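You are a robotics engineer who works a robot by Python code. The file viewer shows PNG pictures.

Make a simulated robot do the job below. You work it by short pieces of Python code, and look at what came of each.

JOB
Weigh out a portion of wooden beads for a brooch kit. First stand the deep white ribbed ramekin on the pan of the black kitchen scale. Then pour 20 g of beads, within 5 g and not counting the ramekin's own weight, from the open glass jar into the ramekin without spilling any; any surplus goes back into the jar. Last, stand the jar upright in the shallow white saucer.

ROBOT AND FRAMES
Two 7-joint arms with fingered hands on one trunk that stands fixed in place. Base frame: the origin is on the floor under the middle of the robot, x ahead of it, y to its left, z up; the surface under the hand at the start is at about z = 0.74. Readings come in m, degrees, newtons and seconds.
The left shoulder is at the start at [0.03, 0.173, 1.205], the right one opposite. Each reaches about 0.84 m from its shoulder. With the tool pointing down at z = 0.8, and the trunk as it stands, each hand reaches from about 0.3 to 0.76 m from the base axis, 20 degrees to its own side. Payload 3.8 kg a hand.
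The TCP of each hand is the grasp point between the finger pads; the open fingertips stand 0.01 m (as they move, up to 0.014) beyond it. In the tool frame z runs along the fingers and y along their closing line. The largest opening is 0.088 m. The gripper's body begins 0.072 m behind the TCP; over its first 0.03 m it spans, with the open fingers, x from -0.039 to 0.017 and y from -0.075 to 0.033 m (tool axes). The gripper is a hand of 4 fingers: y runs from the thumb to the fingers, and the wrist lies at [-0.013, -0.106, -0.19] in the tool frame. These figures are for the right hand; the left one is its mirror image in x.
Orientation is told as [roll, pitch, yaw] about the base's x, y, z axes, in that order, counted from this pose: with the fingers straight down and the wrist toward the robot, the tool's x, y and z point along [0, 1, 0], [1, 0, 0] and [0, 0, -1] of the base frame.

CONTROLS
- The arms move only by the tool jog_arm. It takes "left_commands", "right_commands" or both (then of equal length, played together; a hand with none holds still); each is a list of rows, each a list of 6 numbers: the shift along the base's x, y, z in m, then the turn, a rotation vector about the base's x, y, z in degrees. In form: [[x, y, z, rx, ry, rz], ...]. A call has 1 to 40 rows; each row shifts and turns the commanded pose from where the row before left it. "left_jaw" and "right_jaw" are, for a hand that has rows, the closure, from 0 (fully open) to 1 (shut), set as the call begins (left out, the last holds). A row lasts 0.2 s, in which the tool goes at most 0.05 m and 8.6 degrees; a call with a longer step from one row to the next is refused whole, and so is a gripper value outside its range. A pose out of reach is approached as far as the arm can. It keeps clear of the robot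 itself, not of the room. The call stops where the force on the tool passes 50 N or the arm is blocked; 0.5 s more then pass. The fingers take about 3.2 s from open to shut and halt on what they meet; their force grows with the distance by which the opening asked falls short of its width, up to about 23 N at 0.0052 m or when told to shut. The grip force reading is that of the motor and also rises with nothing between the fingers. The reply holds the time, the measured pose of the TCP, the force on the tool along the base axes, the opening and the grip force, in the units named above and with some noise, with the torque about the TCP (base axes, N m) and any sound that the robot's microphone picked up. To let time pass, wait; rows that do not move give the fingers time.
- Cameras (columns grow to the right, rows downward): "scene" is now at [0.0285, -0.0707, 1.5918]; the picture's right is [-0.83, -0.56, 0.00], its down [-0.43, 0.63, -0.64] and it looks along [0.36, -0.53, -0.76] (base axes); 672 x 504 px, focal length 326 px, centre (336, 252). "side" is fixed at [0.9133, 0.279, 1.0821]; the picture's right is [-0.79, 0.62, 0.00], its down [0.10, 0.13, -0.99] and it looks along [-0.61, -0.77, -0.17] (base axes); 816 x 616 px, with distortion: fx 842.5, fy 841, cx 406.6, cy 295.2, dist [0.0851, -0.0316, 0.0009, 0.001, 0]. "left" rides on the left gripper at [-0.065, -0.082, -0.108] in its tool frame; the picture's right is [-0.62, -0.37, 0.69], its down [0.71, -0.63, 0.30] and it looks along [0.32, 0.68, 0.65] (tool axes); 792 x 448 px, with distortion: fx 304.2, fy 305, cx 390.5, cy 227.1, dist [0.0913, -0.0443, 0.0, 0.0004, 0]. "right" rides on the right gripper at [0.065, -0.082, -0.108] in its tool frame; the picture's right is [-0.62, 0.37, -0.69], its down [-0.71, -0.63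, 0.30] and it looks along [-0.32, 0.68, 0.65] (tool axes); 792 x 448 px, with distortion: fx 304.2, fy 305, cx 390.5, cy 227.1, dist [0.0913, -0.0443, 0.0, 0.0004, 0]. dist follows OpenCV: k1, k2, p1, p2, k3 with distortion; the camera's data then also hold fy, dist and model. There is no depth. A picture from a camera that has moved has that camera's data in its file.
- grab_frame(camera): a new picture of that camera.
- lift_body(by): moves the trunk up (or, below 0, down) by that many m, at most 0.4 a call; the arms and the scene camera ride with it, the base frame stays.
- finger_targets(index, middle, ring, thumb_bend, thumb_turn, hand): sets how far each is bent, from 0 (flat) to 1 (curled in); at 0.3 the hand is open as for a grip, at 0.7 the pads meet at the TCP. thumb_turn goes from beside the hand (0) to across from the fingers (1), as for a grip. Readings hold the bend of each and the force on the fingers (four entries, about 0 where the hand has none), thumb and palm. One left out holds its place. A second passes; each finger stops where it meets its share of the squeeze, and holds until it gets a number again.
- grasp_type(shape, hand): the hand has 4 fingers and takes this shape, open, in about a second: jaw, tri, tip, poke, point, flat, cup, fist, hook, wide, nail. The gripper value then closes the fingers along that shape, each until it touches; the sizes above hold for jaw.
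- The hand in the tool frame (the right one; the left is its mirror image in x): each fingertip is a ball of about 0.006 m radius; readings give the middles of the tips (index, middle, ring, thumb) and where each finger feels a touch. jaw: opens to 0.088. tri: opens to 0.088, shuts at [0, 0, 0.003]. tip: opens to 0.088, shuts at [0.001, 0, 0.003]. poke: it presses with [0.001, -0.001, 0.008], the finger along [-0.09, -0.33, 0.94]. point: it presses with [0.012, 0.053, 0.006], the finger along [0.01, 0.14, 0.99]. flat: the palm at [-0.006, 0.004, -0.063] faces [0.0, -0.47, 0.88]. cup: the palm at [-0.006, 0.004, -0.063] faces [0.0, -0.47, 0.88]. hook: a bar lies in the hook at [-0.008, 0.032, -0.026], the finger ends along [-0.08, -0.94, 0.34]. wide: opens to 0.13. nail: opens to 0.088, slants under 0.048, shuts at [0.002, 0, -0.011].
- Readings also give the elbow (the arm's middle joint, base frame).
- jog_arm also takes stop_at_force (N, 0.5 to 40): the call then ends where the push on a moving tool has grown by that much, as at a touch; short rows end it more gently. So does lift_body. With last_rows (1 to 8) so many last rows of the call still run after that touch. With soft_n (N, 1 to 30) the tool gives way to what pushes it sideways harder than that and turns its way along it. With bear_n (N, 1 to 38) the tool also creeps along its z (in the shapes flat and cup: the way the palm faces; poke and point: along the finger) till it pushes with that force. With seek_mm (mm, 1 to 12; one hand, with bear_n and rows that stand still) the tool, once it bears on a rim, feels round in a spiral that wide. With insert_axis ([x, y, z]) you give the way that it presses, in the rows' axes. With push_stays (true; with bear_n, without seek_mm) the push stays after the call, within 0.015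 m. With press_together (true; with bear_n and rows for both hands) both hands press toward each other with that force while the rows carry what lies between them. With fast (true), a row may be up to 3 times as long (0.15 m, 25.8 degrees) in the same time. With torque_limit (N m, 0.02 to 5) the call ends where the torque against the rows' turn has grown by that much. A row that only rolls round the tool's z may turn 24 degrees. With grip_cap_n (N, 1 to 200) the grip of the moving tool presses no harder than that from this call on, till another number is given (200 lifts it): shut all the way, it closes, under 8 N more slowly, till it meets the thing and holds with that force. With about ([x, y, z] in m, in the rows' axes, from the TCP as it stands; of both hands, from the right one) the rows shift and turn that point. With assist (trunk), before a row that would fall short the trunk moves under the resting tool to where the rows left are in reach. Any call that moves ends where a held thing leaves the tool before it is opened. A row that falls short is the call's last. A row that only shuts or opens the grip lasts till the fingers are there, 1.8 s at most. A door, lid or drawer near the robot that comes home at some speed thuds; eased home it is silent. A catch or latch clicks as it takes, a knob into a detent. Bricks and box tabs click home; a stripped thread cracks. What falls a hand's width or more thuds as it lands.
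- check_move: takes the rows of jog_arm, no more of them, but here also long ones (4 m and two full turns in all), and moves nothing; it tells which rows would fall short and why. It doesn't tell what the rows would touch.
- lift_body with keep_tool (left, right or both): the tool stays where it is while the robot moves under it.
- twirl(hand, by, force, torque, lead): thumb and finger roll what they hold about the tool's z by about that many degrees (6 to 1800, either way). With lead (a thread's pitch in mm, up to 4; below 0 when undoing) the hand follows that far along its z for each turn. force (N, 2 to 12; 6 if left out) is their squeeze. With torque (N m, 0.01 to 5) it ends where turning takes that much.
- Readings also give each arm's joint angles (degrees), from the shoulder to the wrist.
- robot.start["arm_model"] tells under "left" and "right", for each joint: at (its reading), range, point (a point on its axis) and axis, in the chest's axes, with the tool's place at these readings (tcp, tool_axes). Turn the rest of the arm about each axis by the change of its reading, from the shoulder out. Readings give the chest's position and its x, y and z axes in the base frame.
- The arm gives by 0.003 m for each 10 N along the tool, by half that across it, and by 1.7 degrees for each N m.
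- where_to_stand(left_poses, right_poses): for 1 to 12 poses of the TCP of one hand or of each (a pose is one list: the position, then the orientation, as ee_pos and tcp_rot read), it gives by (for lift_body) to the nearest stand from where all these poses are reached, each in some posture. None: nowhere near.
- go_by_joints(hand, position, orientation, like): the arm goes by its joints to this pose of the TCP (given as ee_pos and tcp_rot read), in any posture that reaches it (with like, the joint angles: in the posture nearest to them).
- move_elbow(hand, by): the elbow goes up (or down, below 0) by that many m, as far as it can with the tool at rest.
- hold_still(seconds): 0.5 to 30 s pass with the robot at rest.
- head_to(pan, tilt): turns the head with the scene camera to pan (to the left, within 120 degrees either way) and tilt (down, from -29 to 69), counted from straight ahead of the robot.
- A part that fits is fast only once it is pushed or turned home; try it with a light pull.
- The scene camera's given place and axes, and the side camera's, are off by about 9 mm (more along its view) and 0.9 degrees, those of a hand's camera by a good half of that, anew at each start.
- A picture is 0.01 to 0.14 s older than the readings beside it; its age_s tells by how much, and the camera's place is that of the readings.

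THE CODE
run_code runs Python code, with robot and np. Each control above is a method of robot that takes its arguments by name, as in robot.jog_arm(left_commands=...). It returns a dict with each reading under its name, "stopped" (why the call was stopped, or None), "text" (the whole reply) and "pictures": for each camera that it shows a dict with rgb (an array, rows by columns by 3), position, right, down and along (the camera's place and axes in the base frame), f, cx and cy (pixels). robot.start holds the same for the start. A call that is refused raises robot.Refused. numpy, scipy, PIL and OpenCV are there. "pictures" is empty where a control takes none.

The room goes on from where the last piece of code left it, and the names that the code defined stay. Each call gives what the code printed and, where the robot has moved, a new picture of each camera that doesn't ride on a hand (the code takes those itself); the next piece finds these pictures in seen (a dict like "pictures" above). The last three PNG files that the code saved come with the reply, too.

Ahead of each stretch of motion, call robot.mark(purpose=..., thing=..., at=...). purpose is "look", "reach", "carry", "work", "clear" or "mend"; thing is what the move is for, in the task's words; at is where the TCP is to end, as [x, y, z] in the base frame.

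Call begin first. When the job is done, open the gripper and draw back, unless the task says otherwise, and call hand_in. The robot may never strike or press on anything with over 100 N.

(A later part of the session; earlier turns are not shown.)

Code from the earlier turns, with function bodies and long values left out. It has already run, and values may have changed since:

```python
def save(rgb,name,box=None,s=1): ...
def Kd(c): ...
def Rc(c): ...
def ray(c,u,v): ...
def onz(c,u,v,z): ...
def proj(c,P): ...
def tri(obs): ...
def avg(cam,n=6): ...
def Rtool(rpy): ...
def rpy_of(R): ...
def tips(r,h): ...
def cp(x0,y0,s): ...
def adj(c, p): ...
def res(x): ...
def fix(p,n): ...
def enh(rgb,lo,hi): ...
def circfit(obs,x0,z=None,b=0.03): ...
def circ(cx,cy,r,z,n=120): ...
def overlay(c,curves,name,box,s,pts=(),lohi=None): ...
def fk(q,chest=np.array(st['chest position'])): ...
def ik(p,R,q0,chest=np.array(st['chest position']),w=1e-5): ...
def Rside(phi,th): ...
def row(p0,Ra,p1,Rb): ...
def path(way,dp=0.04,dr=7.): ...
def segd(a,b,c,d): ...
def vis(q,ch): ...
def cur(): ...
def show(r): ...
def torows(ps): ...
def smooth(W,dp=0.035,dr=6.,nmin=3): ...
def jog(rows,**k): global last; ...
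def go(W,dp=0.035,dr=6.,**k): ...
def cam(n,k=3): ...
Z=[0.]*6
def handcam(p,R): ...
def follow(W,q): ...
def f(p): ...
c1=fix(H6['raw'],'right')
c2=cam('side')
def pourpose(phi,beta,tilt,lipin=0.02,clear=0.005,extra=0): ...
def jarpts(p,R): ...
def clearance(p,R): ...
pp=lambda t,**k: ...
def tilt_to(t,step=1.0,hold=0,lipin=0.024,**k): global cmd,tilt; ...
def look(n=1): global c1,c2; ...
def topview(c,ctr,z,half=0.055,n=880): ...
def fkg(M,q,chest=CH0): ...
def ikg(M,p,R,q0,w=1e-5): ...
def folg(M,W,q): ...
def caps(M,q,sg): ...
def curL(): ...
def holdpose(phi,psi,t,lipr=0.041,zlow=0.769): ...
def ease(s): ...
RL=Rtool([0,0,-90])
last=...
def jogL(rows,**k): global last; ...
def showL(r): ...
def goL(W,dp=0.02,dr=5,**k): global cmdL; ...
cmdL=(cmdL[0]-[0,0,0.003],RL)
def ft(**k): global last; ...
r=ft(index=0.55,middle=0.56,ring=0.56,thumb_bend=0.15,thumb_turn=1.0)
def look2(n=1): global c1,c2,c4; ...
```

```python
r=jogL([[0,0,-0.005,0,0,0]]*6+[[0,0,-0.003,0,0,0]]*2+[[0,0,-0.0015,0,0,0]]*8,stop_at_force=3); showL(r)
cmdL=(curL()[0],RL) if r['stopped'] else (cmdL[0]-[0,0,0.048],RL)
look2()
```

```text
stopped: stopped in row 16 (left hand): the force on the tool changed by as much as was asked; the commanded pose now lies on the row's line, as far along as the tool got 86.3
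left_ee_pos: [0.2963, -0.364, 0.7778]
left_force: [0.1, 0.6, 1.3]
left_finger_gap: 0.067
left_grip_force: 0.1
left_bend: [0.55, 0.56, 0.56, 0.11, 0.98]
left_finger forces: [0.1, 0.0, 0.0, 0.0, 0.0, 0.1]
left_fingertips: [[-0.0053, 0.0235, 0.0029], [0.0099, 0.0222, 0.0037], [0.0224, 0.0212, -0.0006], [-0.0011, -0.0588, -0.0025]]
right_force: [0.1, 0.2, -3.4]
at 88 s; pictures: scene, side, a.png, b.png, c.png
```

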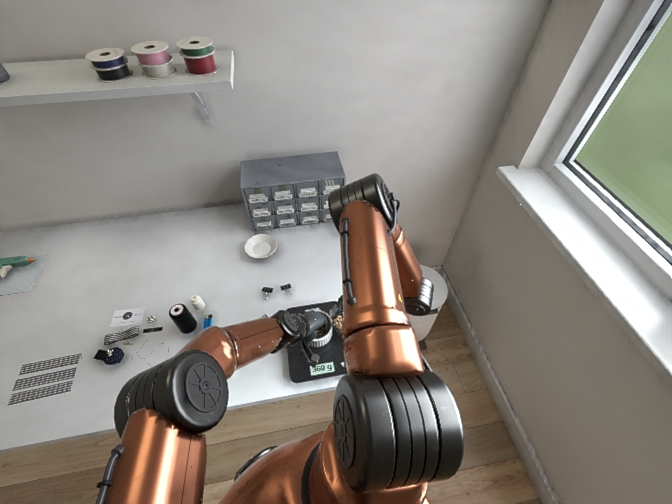

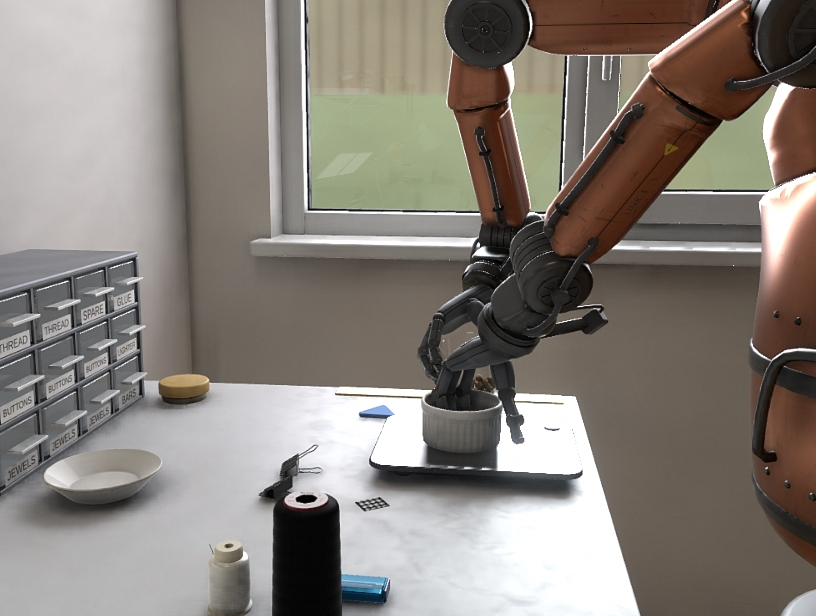

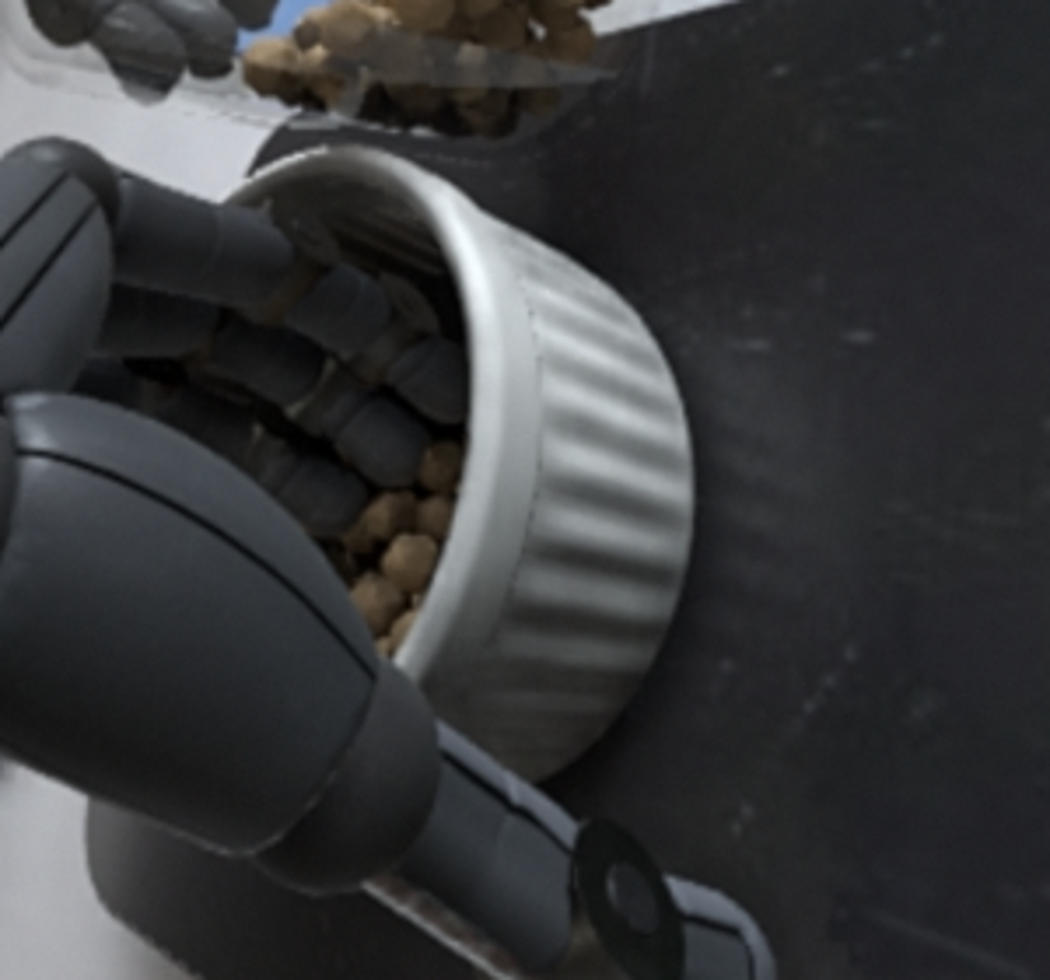

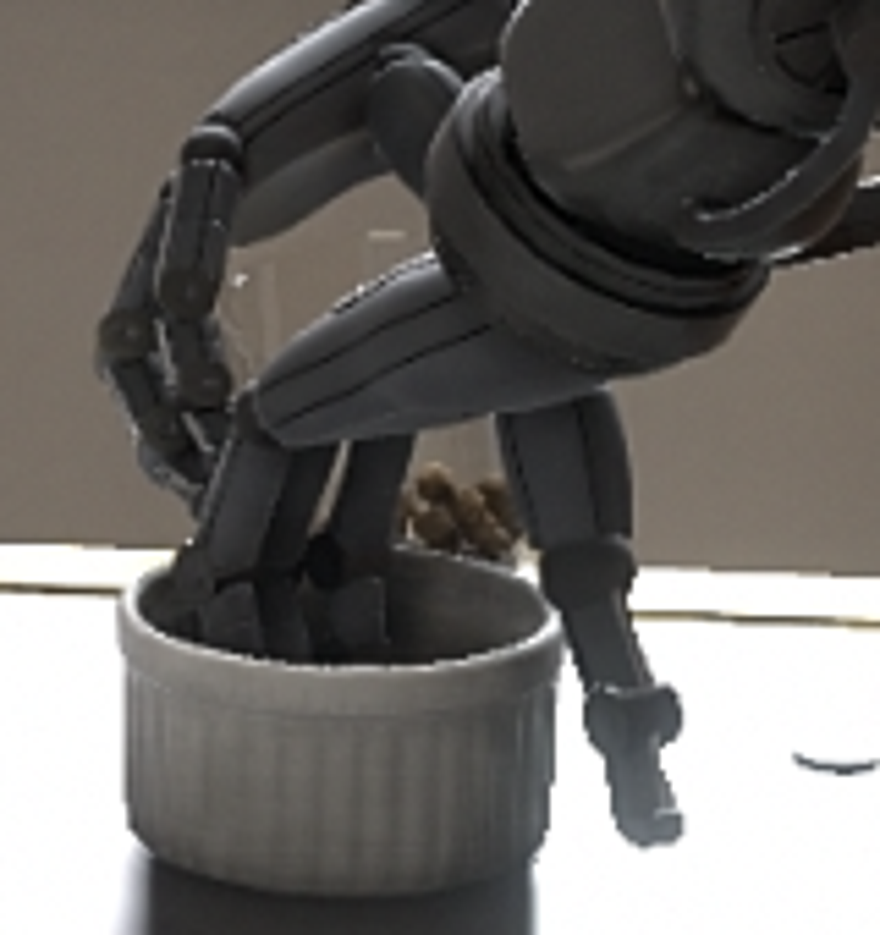

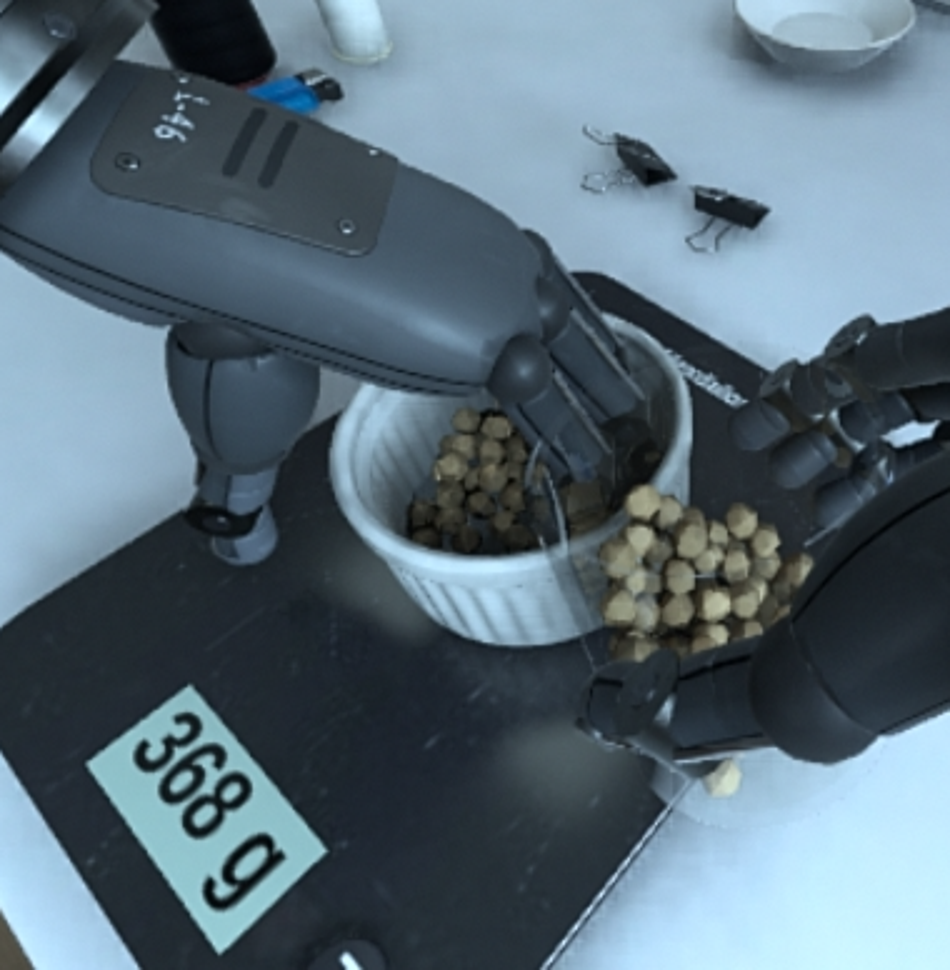

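```python
r=ft(index=0.72,middle=0.72,ring=0.72); showL(r)
look2()
```

```text
stopped: None 93.3
left_ee_pos: [0.2963, -0.364, 0.7778]
left_force: [0.5, -1.0, 1.0]
left_mean force: [0.03, 0.02, 1.37]
left_finger_gap: 0.0617
left_grip_force: 0.0
left_bend: [0.57, 0.59, 0.58, 0.15, 0.97]
left_finger forces: [0.1, 0.1, 0.1, 0.0, 0.1, 0.1]
left_fingertips: [[-0.0065, 0.0206, 0.0028], [0.0101, 0.0184, 0.0025], [0.0255, 0.019, 0.001], [-0.0023, -0.056, -0.0014]]
right_force: [0.2, 0.4, -2.3]
at 95 s; pictures: scene, side, a.png, b.png, c.png
```

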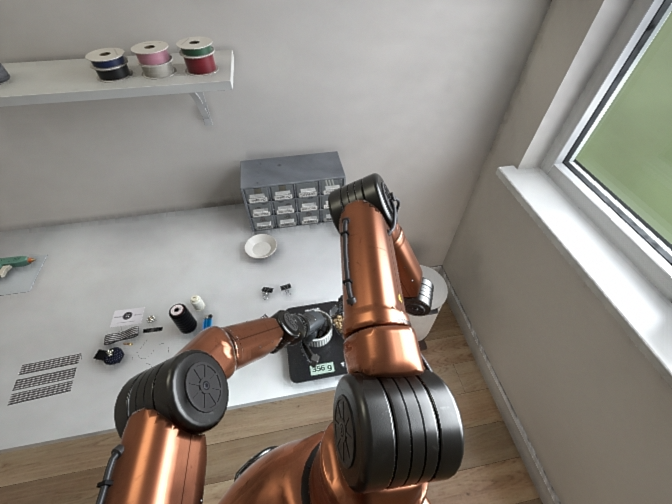

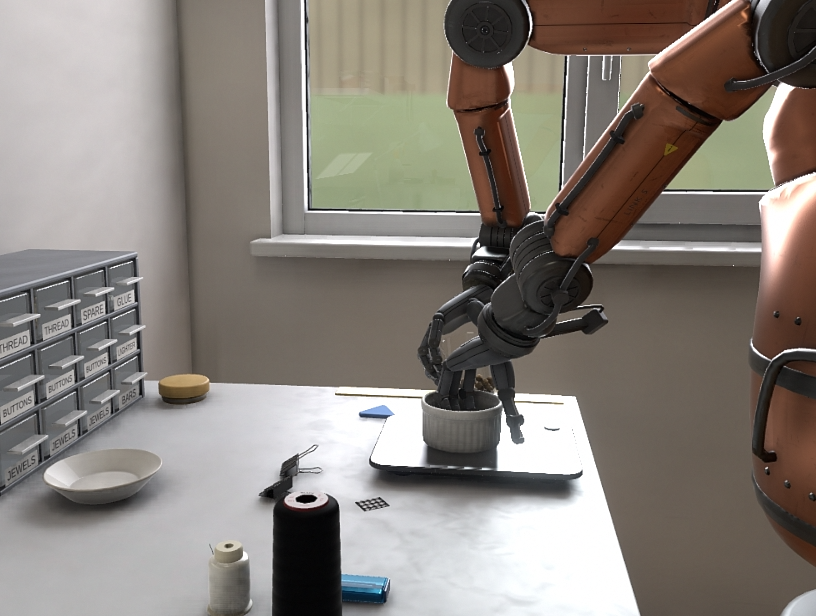

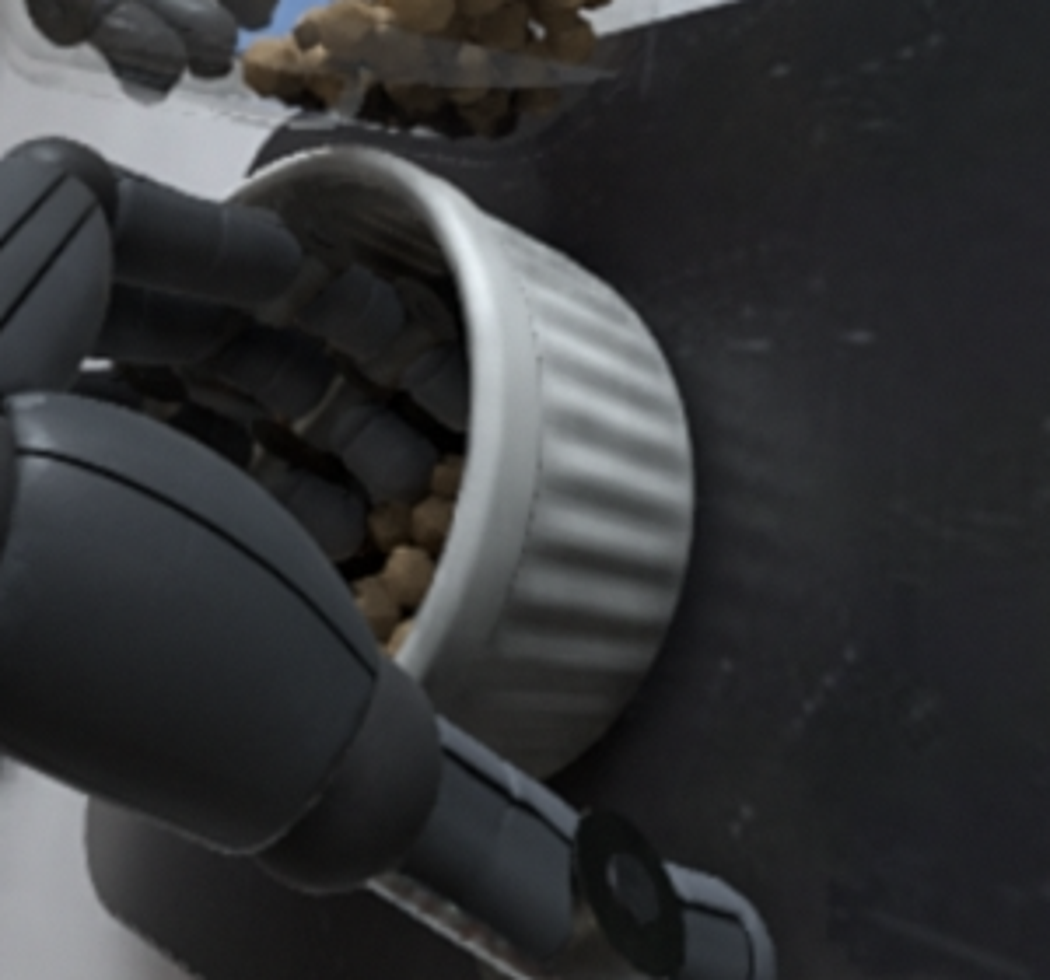

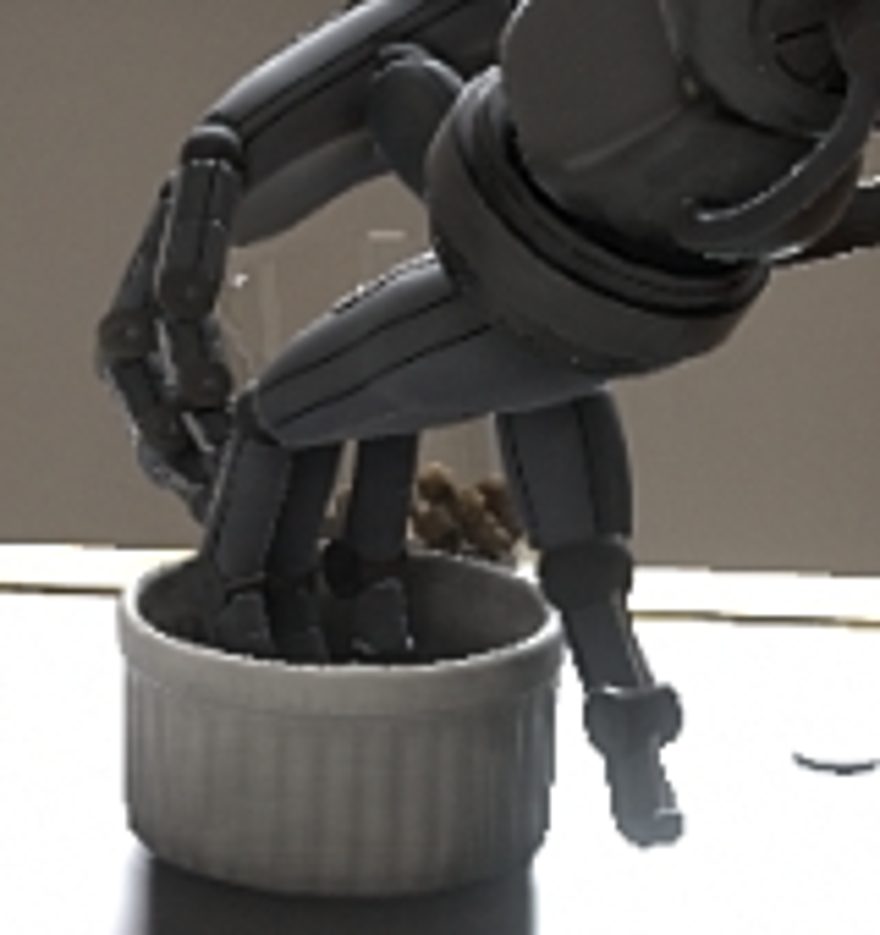

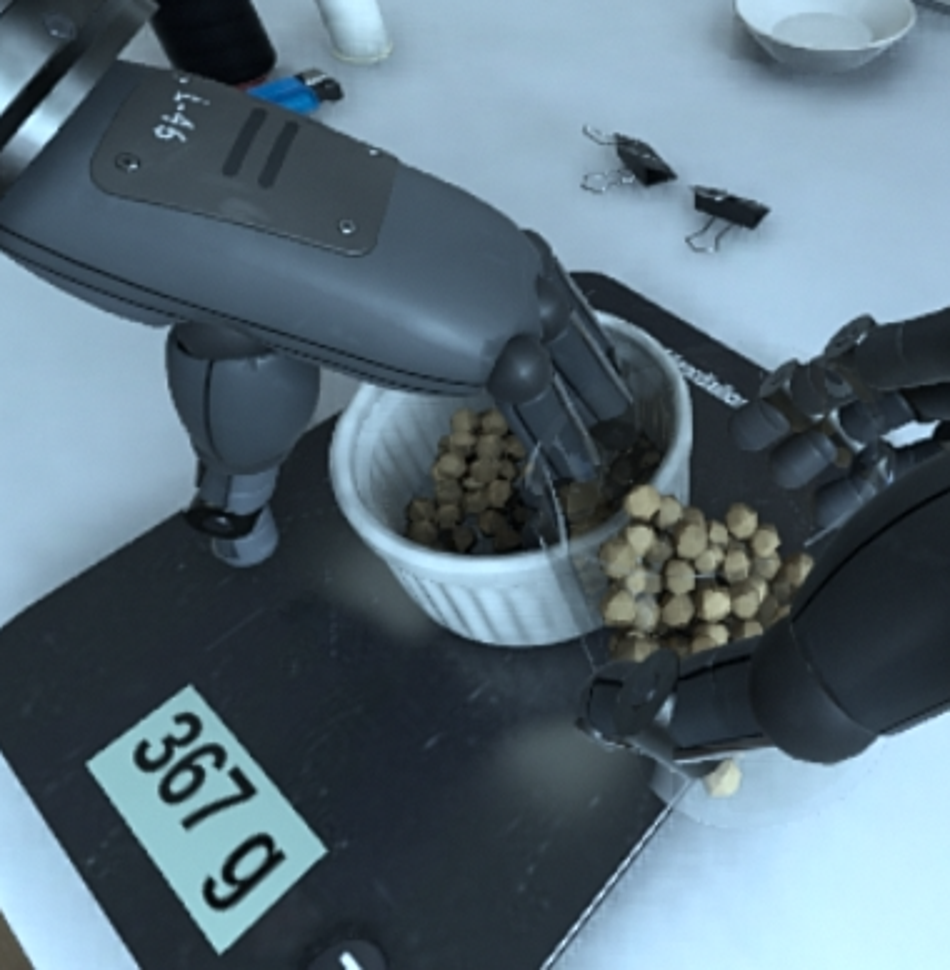

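```python
r=jogL([Z]*3,grip_cap_n=10); showL(r)
if max(r['left_bend'][:3])<0.63:
    r=ft(index=0.72,middle=0.72,ring=0.72); showL(r)
look2()
```

```text
stopped: None 99.8
left_ee_pos: [0.297, -0.3646, 0.7758]
left_force: [0.3, -0.3, 0.6]
left_mean force: [0.29, -0.28, 0.66]
left_finger_gap: 0.048
left_grip_force: 0.0
left_bend: [0.72, 0.72, 0.72, 0.17, 0.96]
left_finger forces: [0.1, 0.1, 0.0, 0.0, 0.0, 0.0]
left_fingertips: [[-0.0047, 0.0019, 0.0016], [0.0092, 0.0028, -0.0004], [0.0229, 0.0021, -0.0014], [-0.0004, -0.0591, -0.0034]]
right_force: [0.4, 0.1, -2.5]
at 102 s; pictures: scene, side, a.png, b.png, c.png
```

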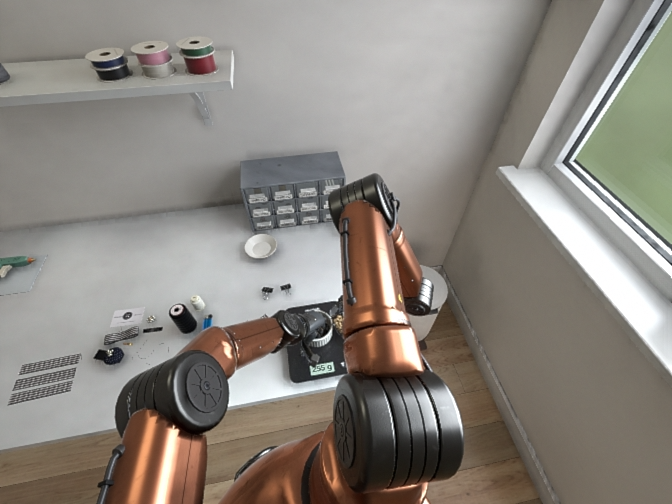

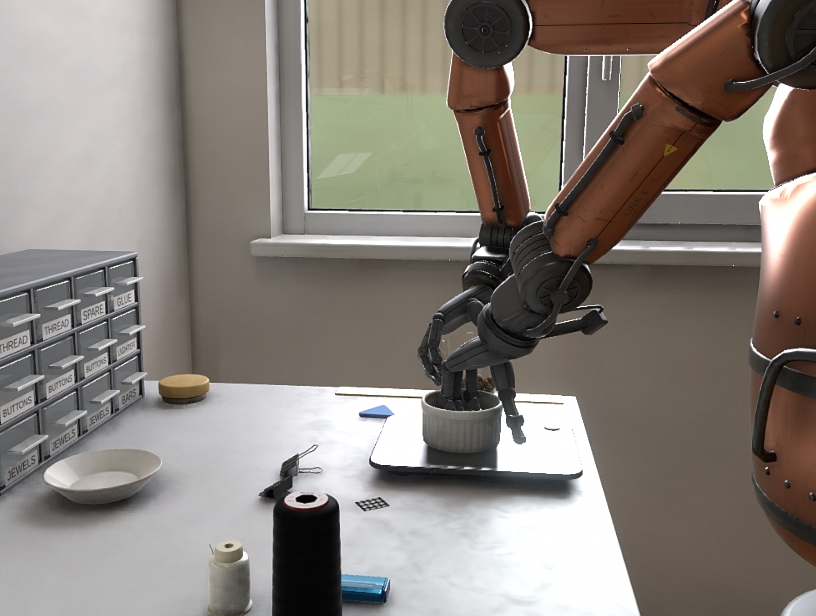

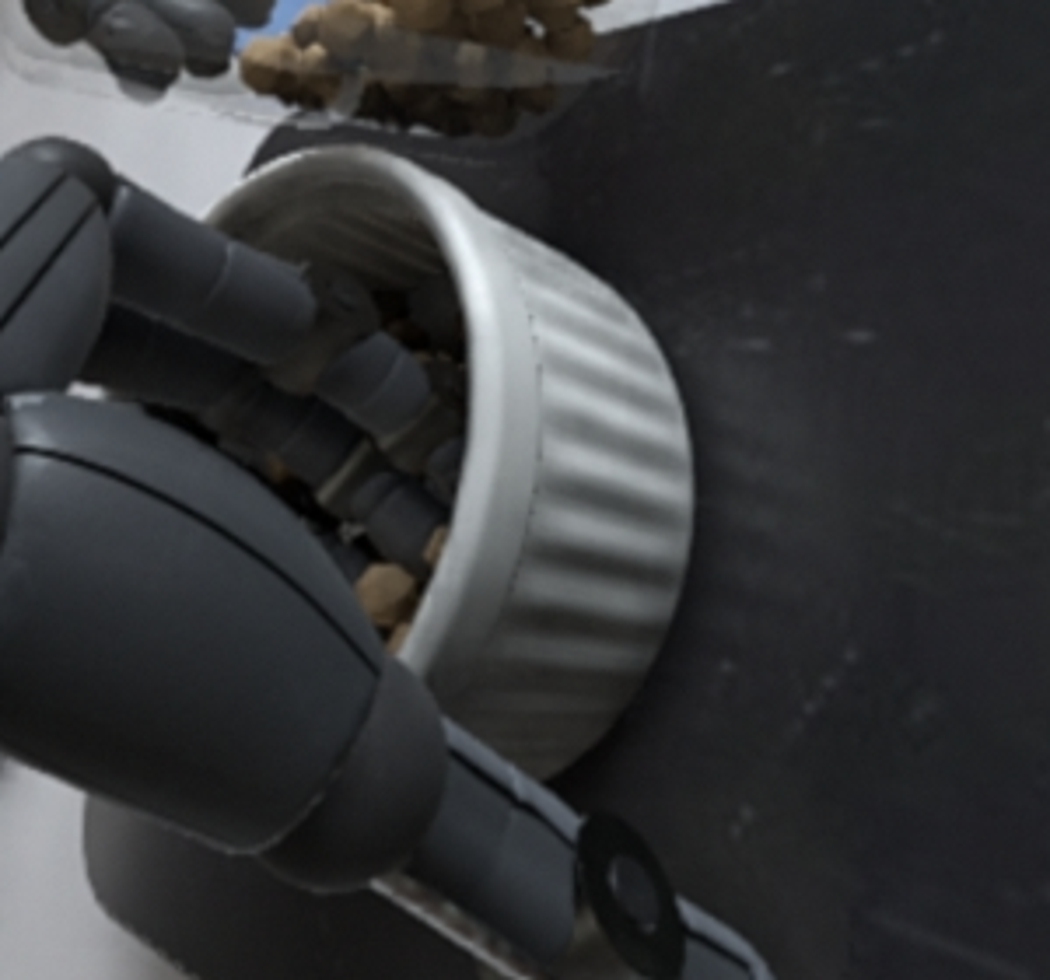

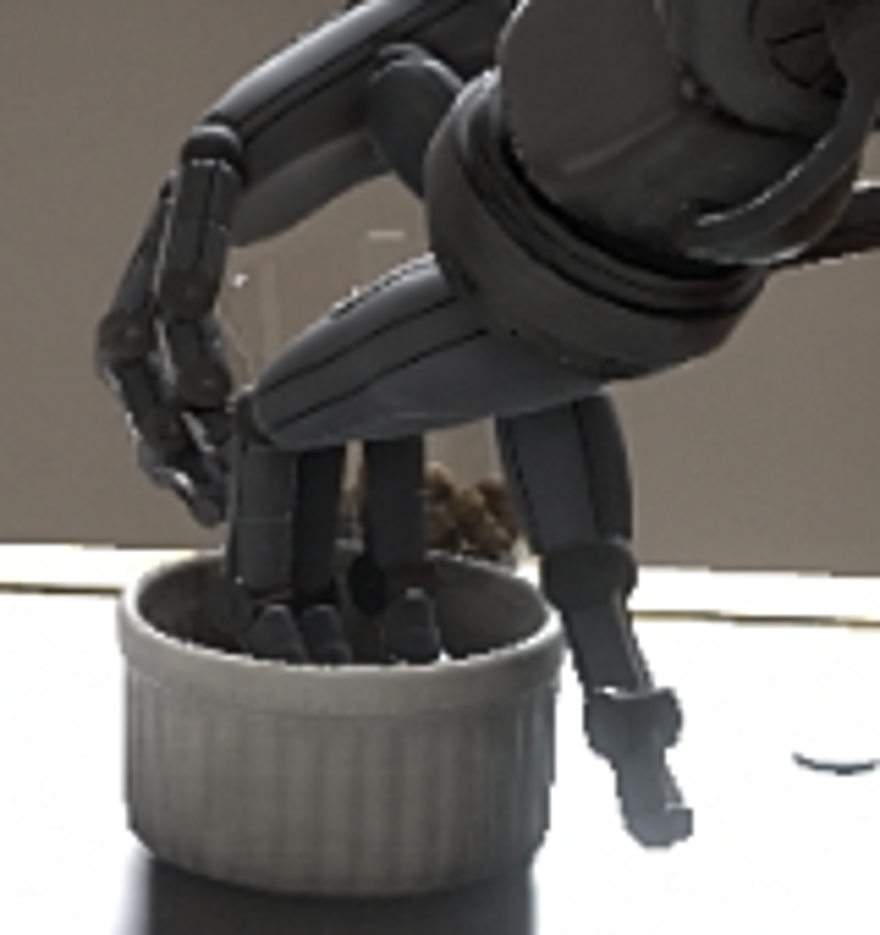

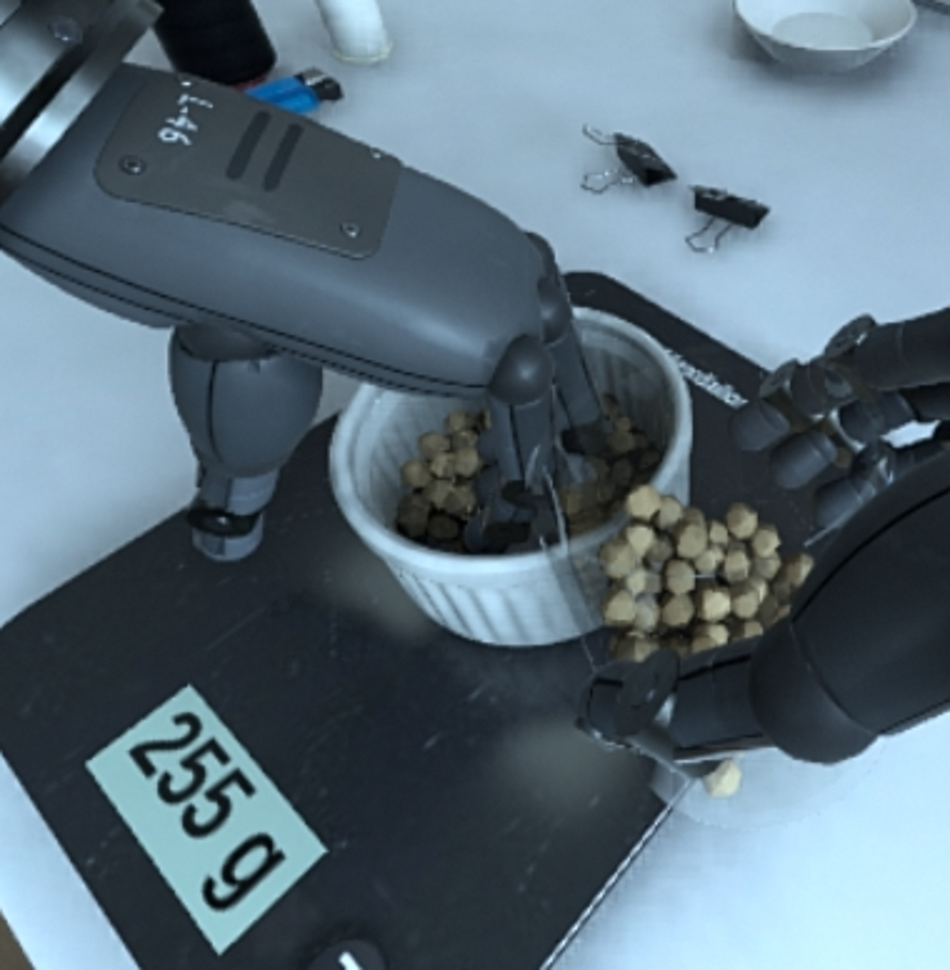

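```python
r=jogL([[0.0005,0.001,-0.0012,0,0,0]]*3+[[0.0002,0.002,-0.0003,0,0,0]]*2,stop_at_force=4); showL(r)
r=ft(index=0.765,middle=0.76,ring=0.76); showL(r)
look2()
```

```text
stopped: stopped in row 5 (left hand): the force on the tool changed by as much as was asked; the commanded pose now lies on the row's line, as far along as the tool got 107.0
left_ee_pos: [0.2989, -0.3629, 0.7734]
left_force: [0.6, 0.0, 0.6]
left_finger_gap: 0.0442
left_grip_force: 0.1
left_bend: [0.73, 0.72, 0.72, 0.12, 0.99]
left_finger forces: [0.0, 0.0, 0.0, 0.1, 0.0, 0.0]
left_fingertips: [[-0.0047, 0.0013, 0.0003], [0.0092, 0.0028, -0.0004], [0.0229, 0.0021, -0.0014], [-0.0007, -0.0582, -0.0018]]
right_force: [-0.2, -0.1, -2.5]
stopped: None 108.6
left_ee_pos: [0.2992, -0.3615, 0.7722]
left_force: [-0.6, -0.2, 1.1]
left_mean force: [-0.31, -0.51, 0.56]
left_finger_gap: 0.0399
left_grip_force: 0.1
left_bend: [0.76, 0.76, 0.76, 0.19, 0.97]
left_finger forces: [0.0, 0.0, 0.1, 0.0, 0.1, 0.0]
left_fingertips: [[-0.0045, -0.0057, -0.0051], [0.0092, -0.0043, -0.0067], [0.0222, -0.0035, -0.0091], [-0.0004, -0.0604, -0.0022]]
right_force: [0.2, 0.3, -2.2]
at 111 s; pictures: scene, side, a.png, b.png, c.png
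```

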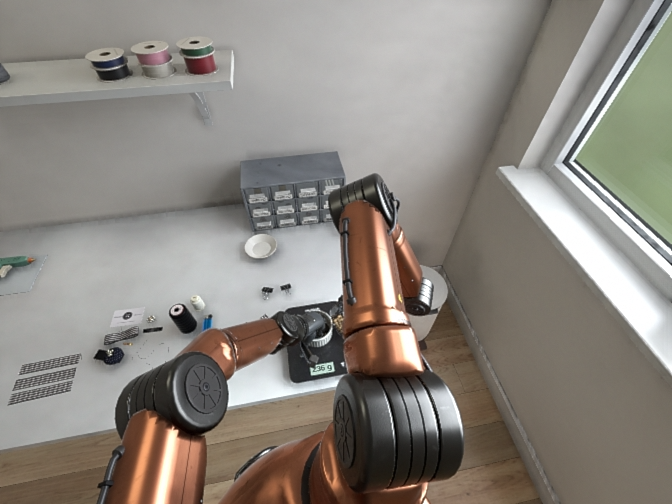

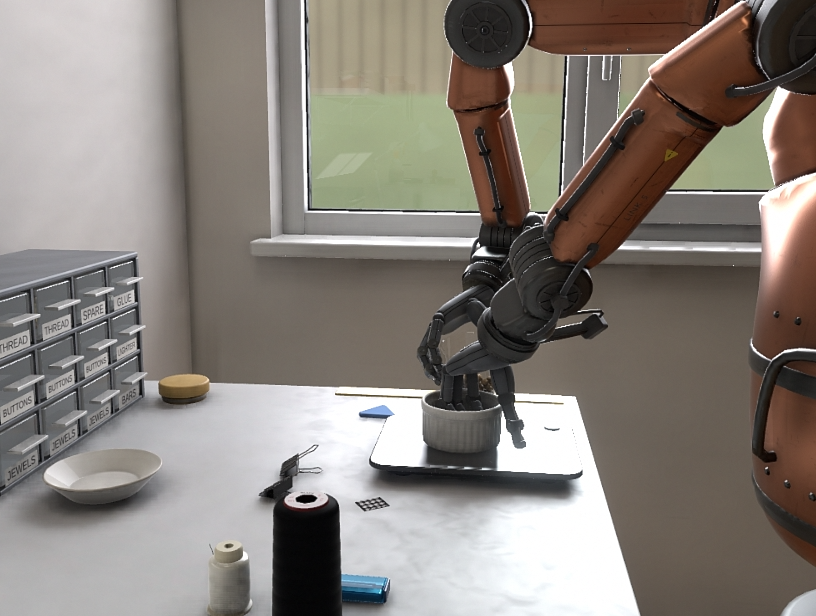

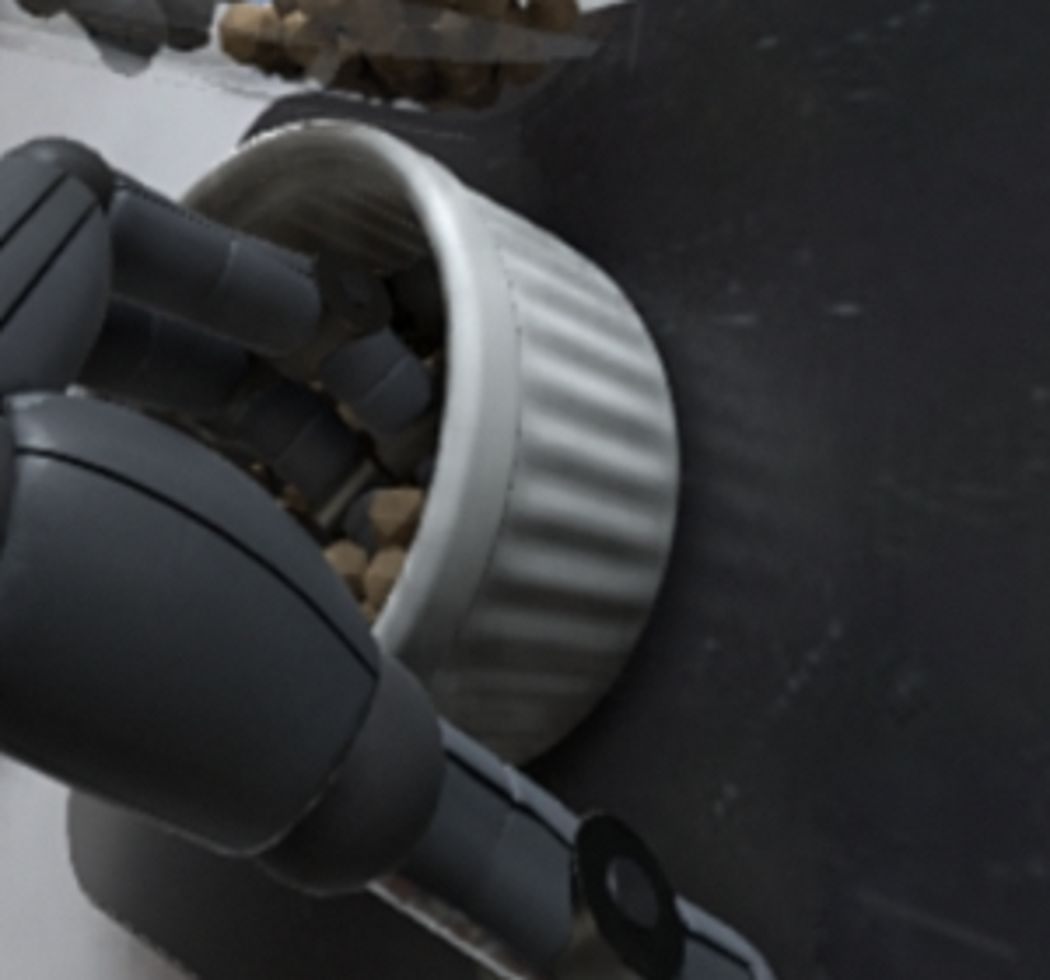

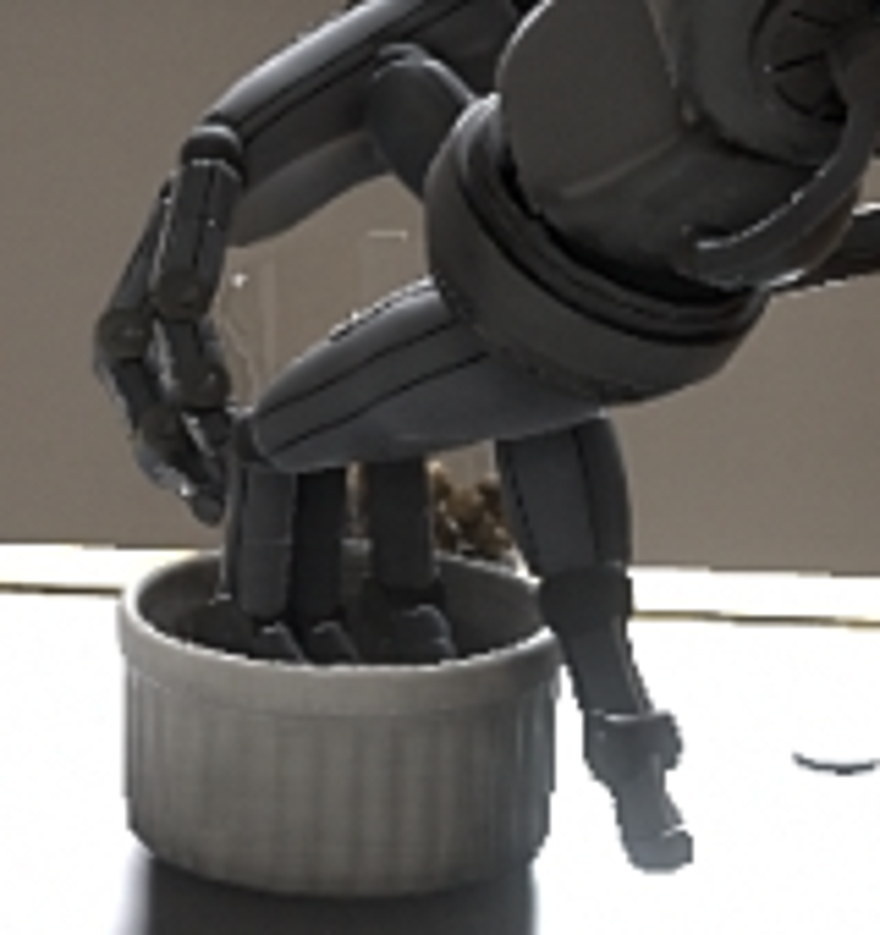

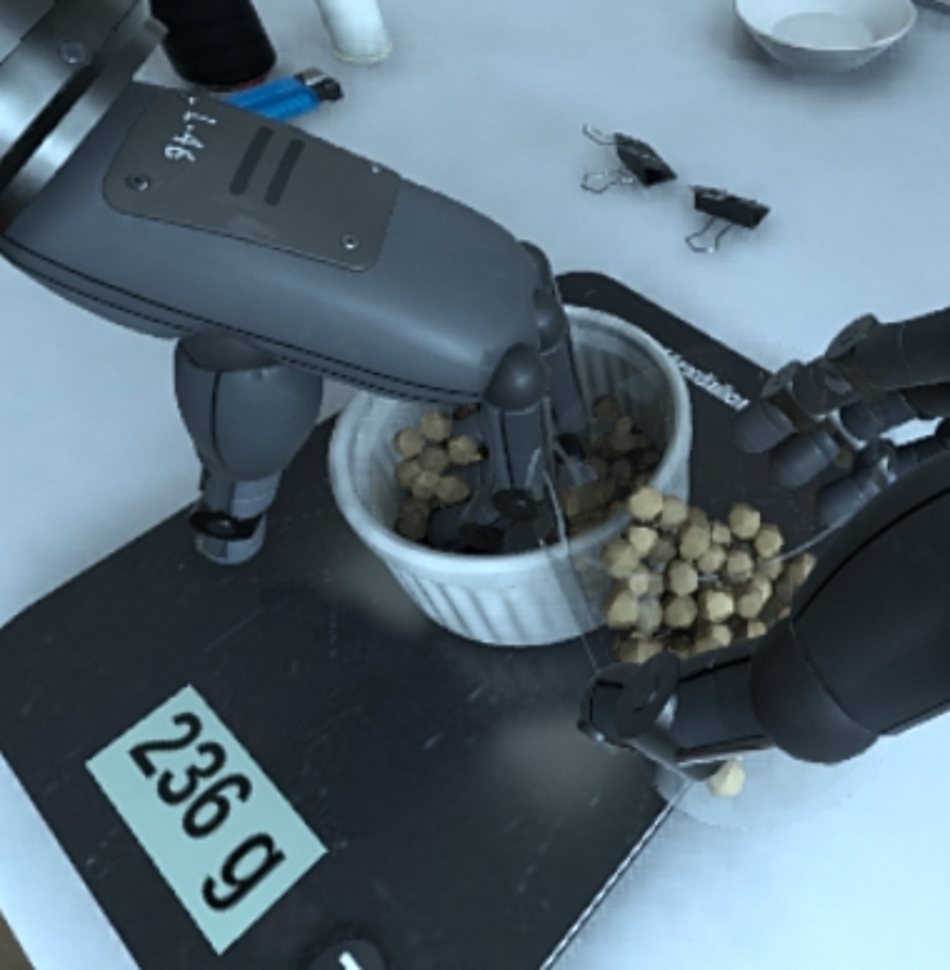

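```python
r=ft(index=0.84,middle=0.82,ring=0.82); showL(r)
look2()
```

```text
stopped: None 115.6
left_ee_pos: [0.2993, -0.3616, 0.7722]
left_force: [0.8, -0.6, -0.4]
left_mean force: [0.0, -0.27, 0.25]
left_finger_gap: 0.0376
left_grip_force: 0.0
left_bend: [0.78, 0.81, 0.81, 0.14, 0.98]
left_finger forces: [0.0, 0.0, 0.0, 0.0, 0.0, 0.0]
left_fingertips: [[-0.0026, -0.009, -0.0096], [0.0079, -0.0089, -0.015], [0.021, -0.011, -0.0182], [-0.0009, -0.0601, -0.0032]]
right_force: [-0.5, 0.0, -2.8]
at 118 s; pictures: scene, side, a.png, b.png, c.png
```

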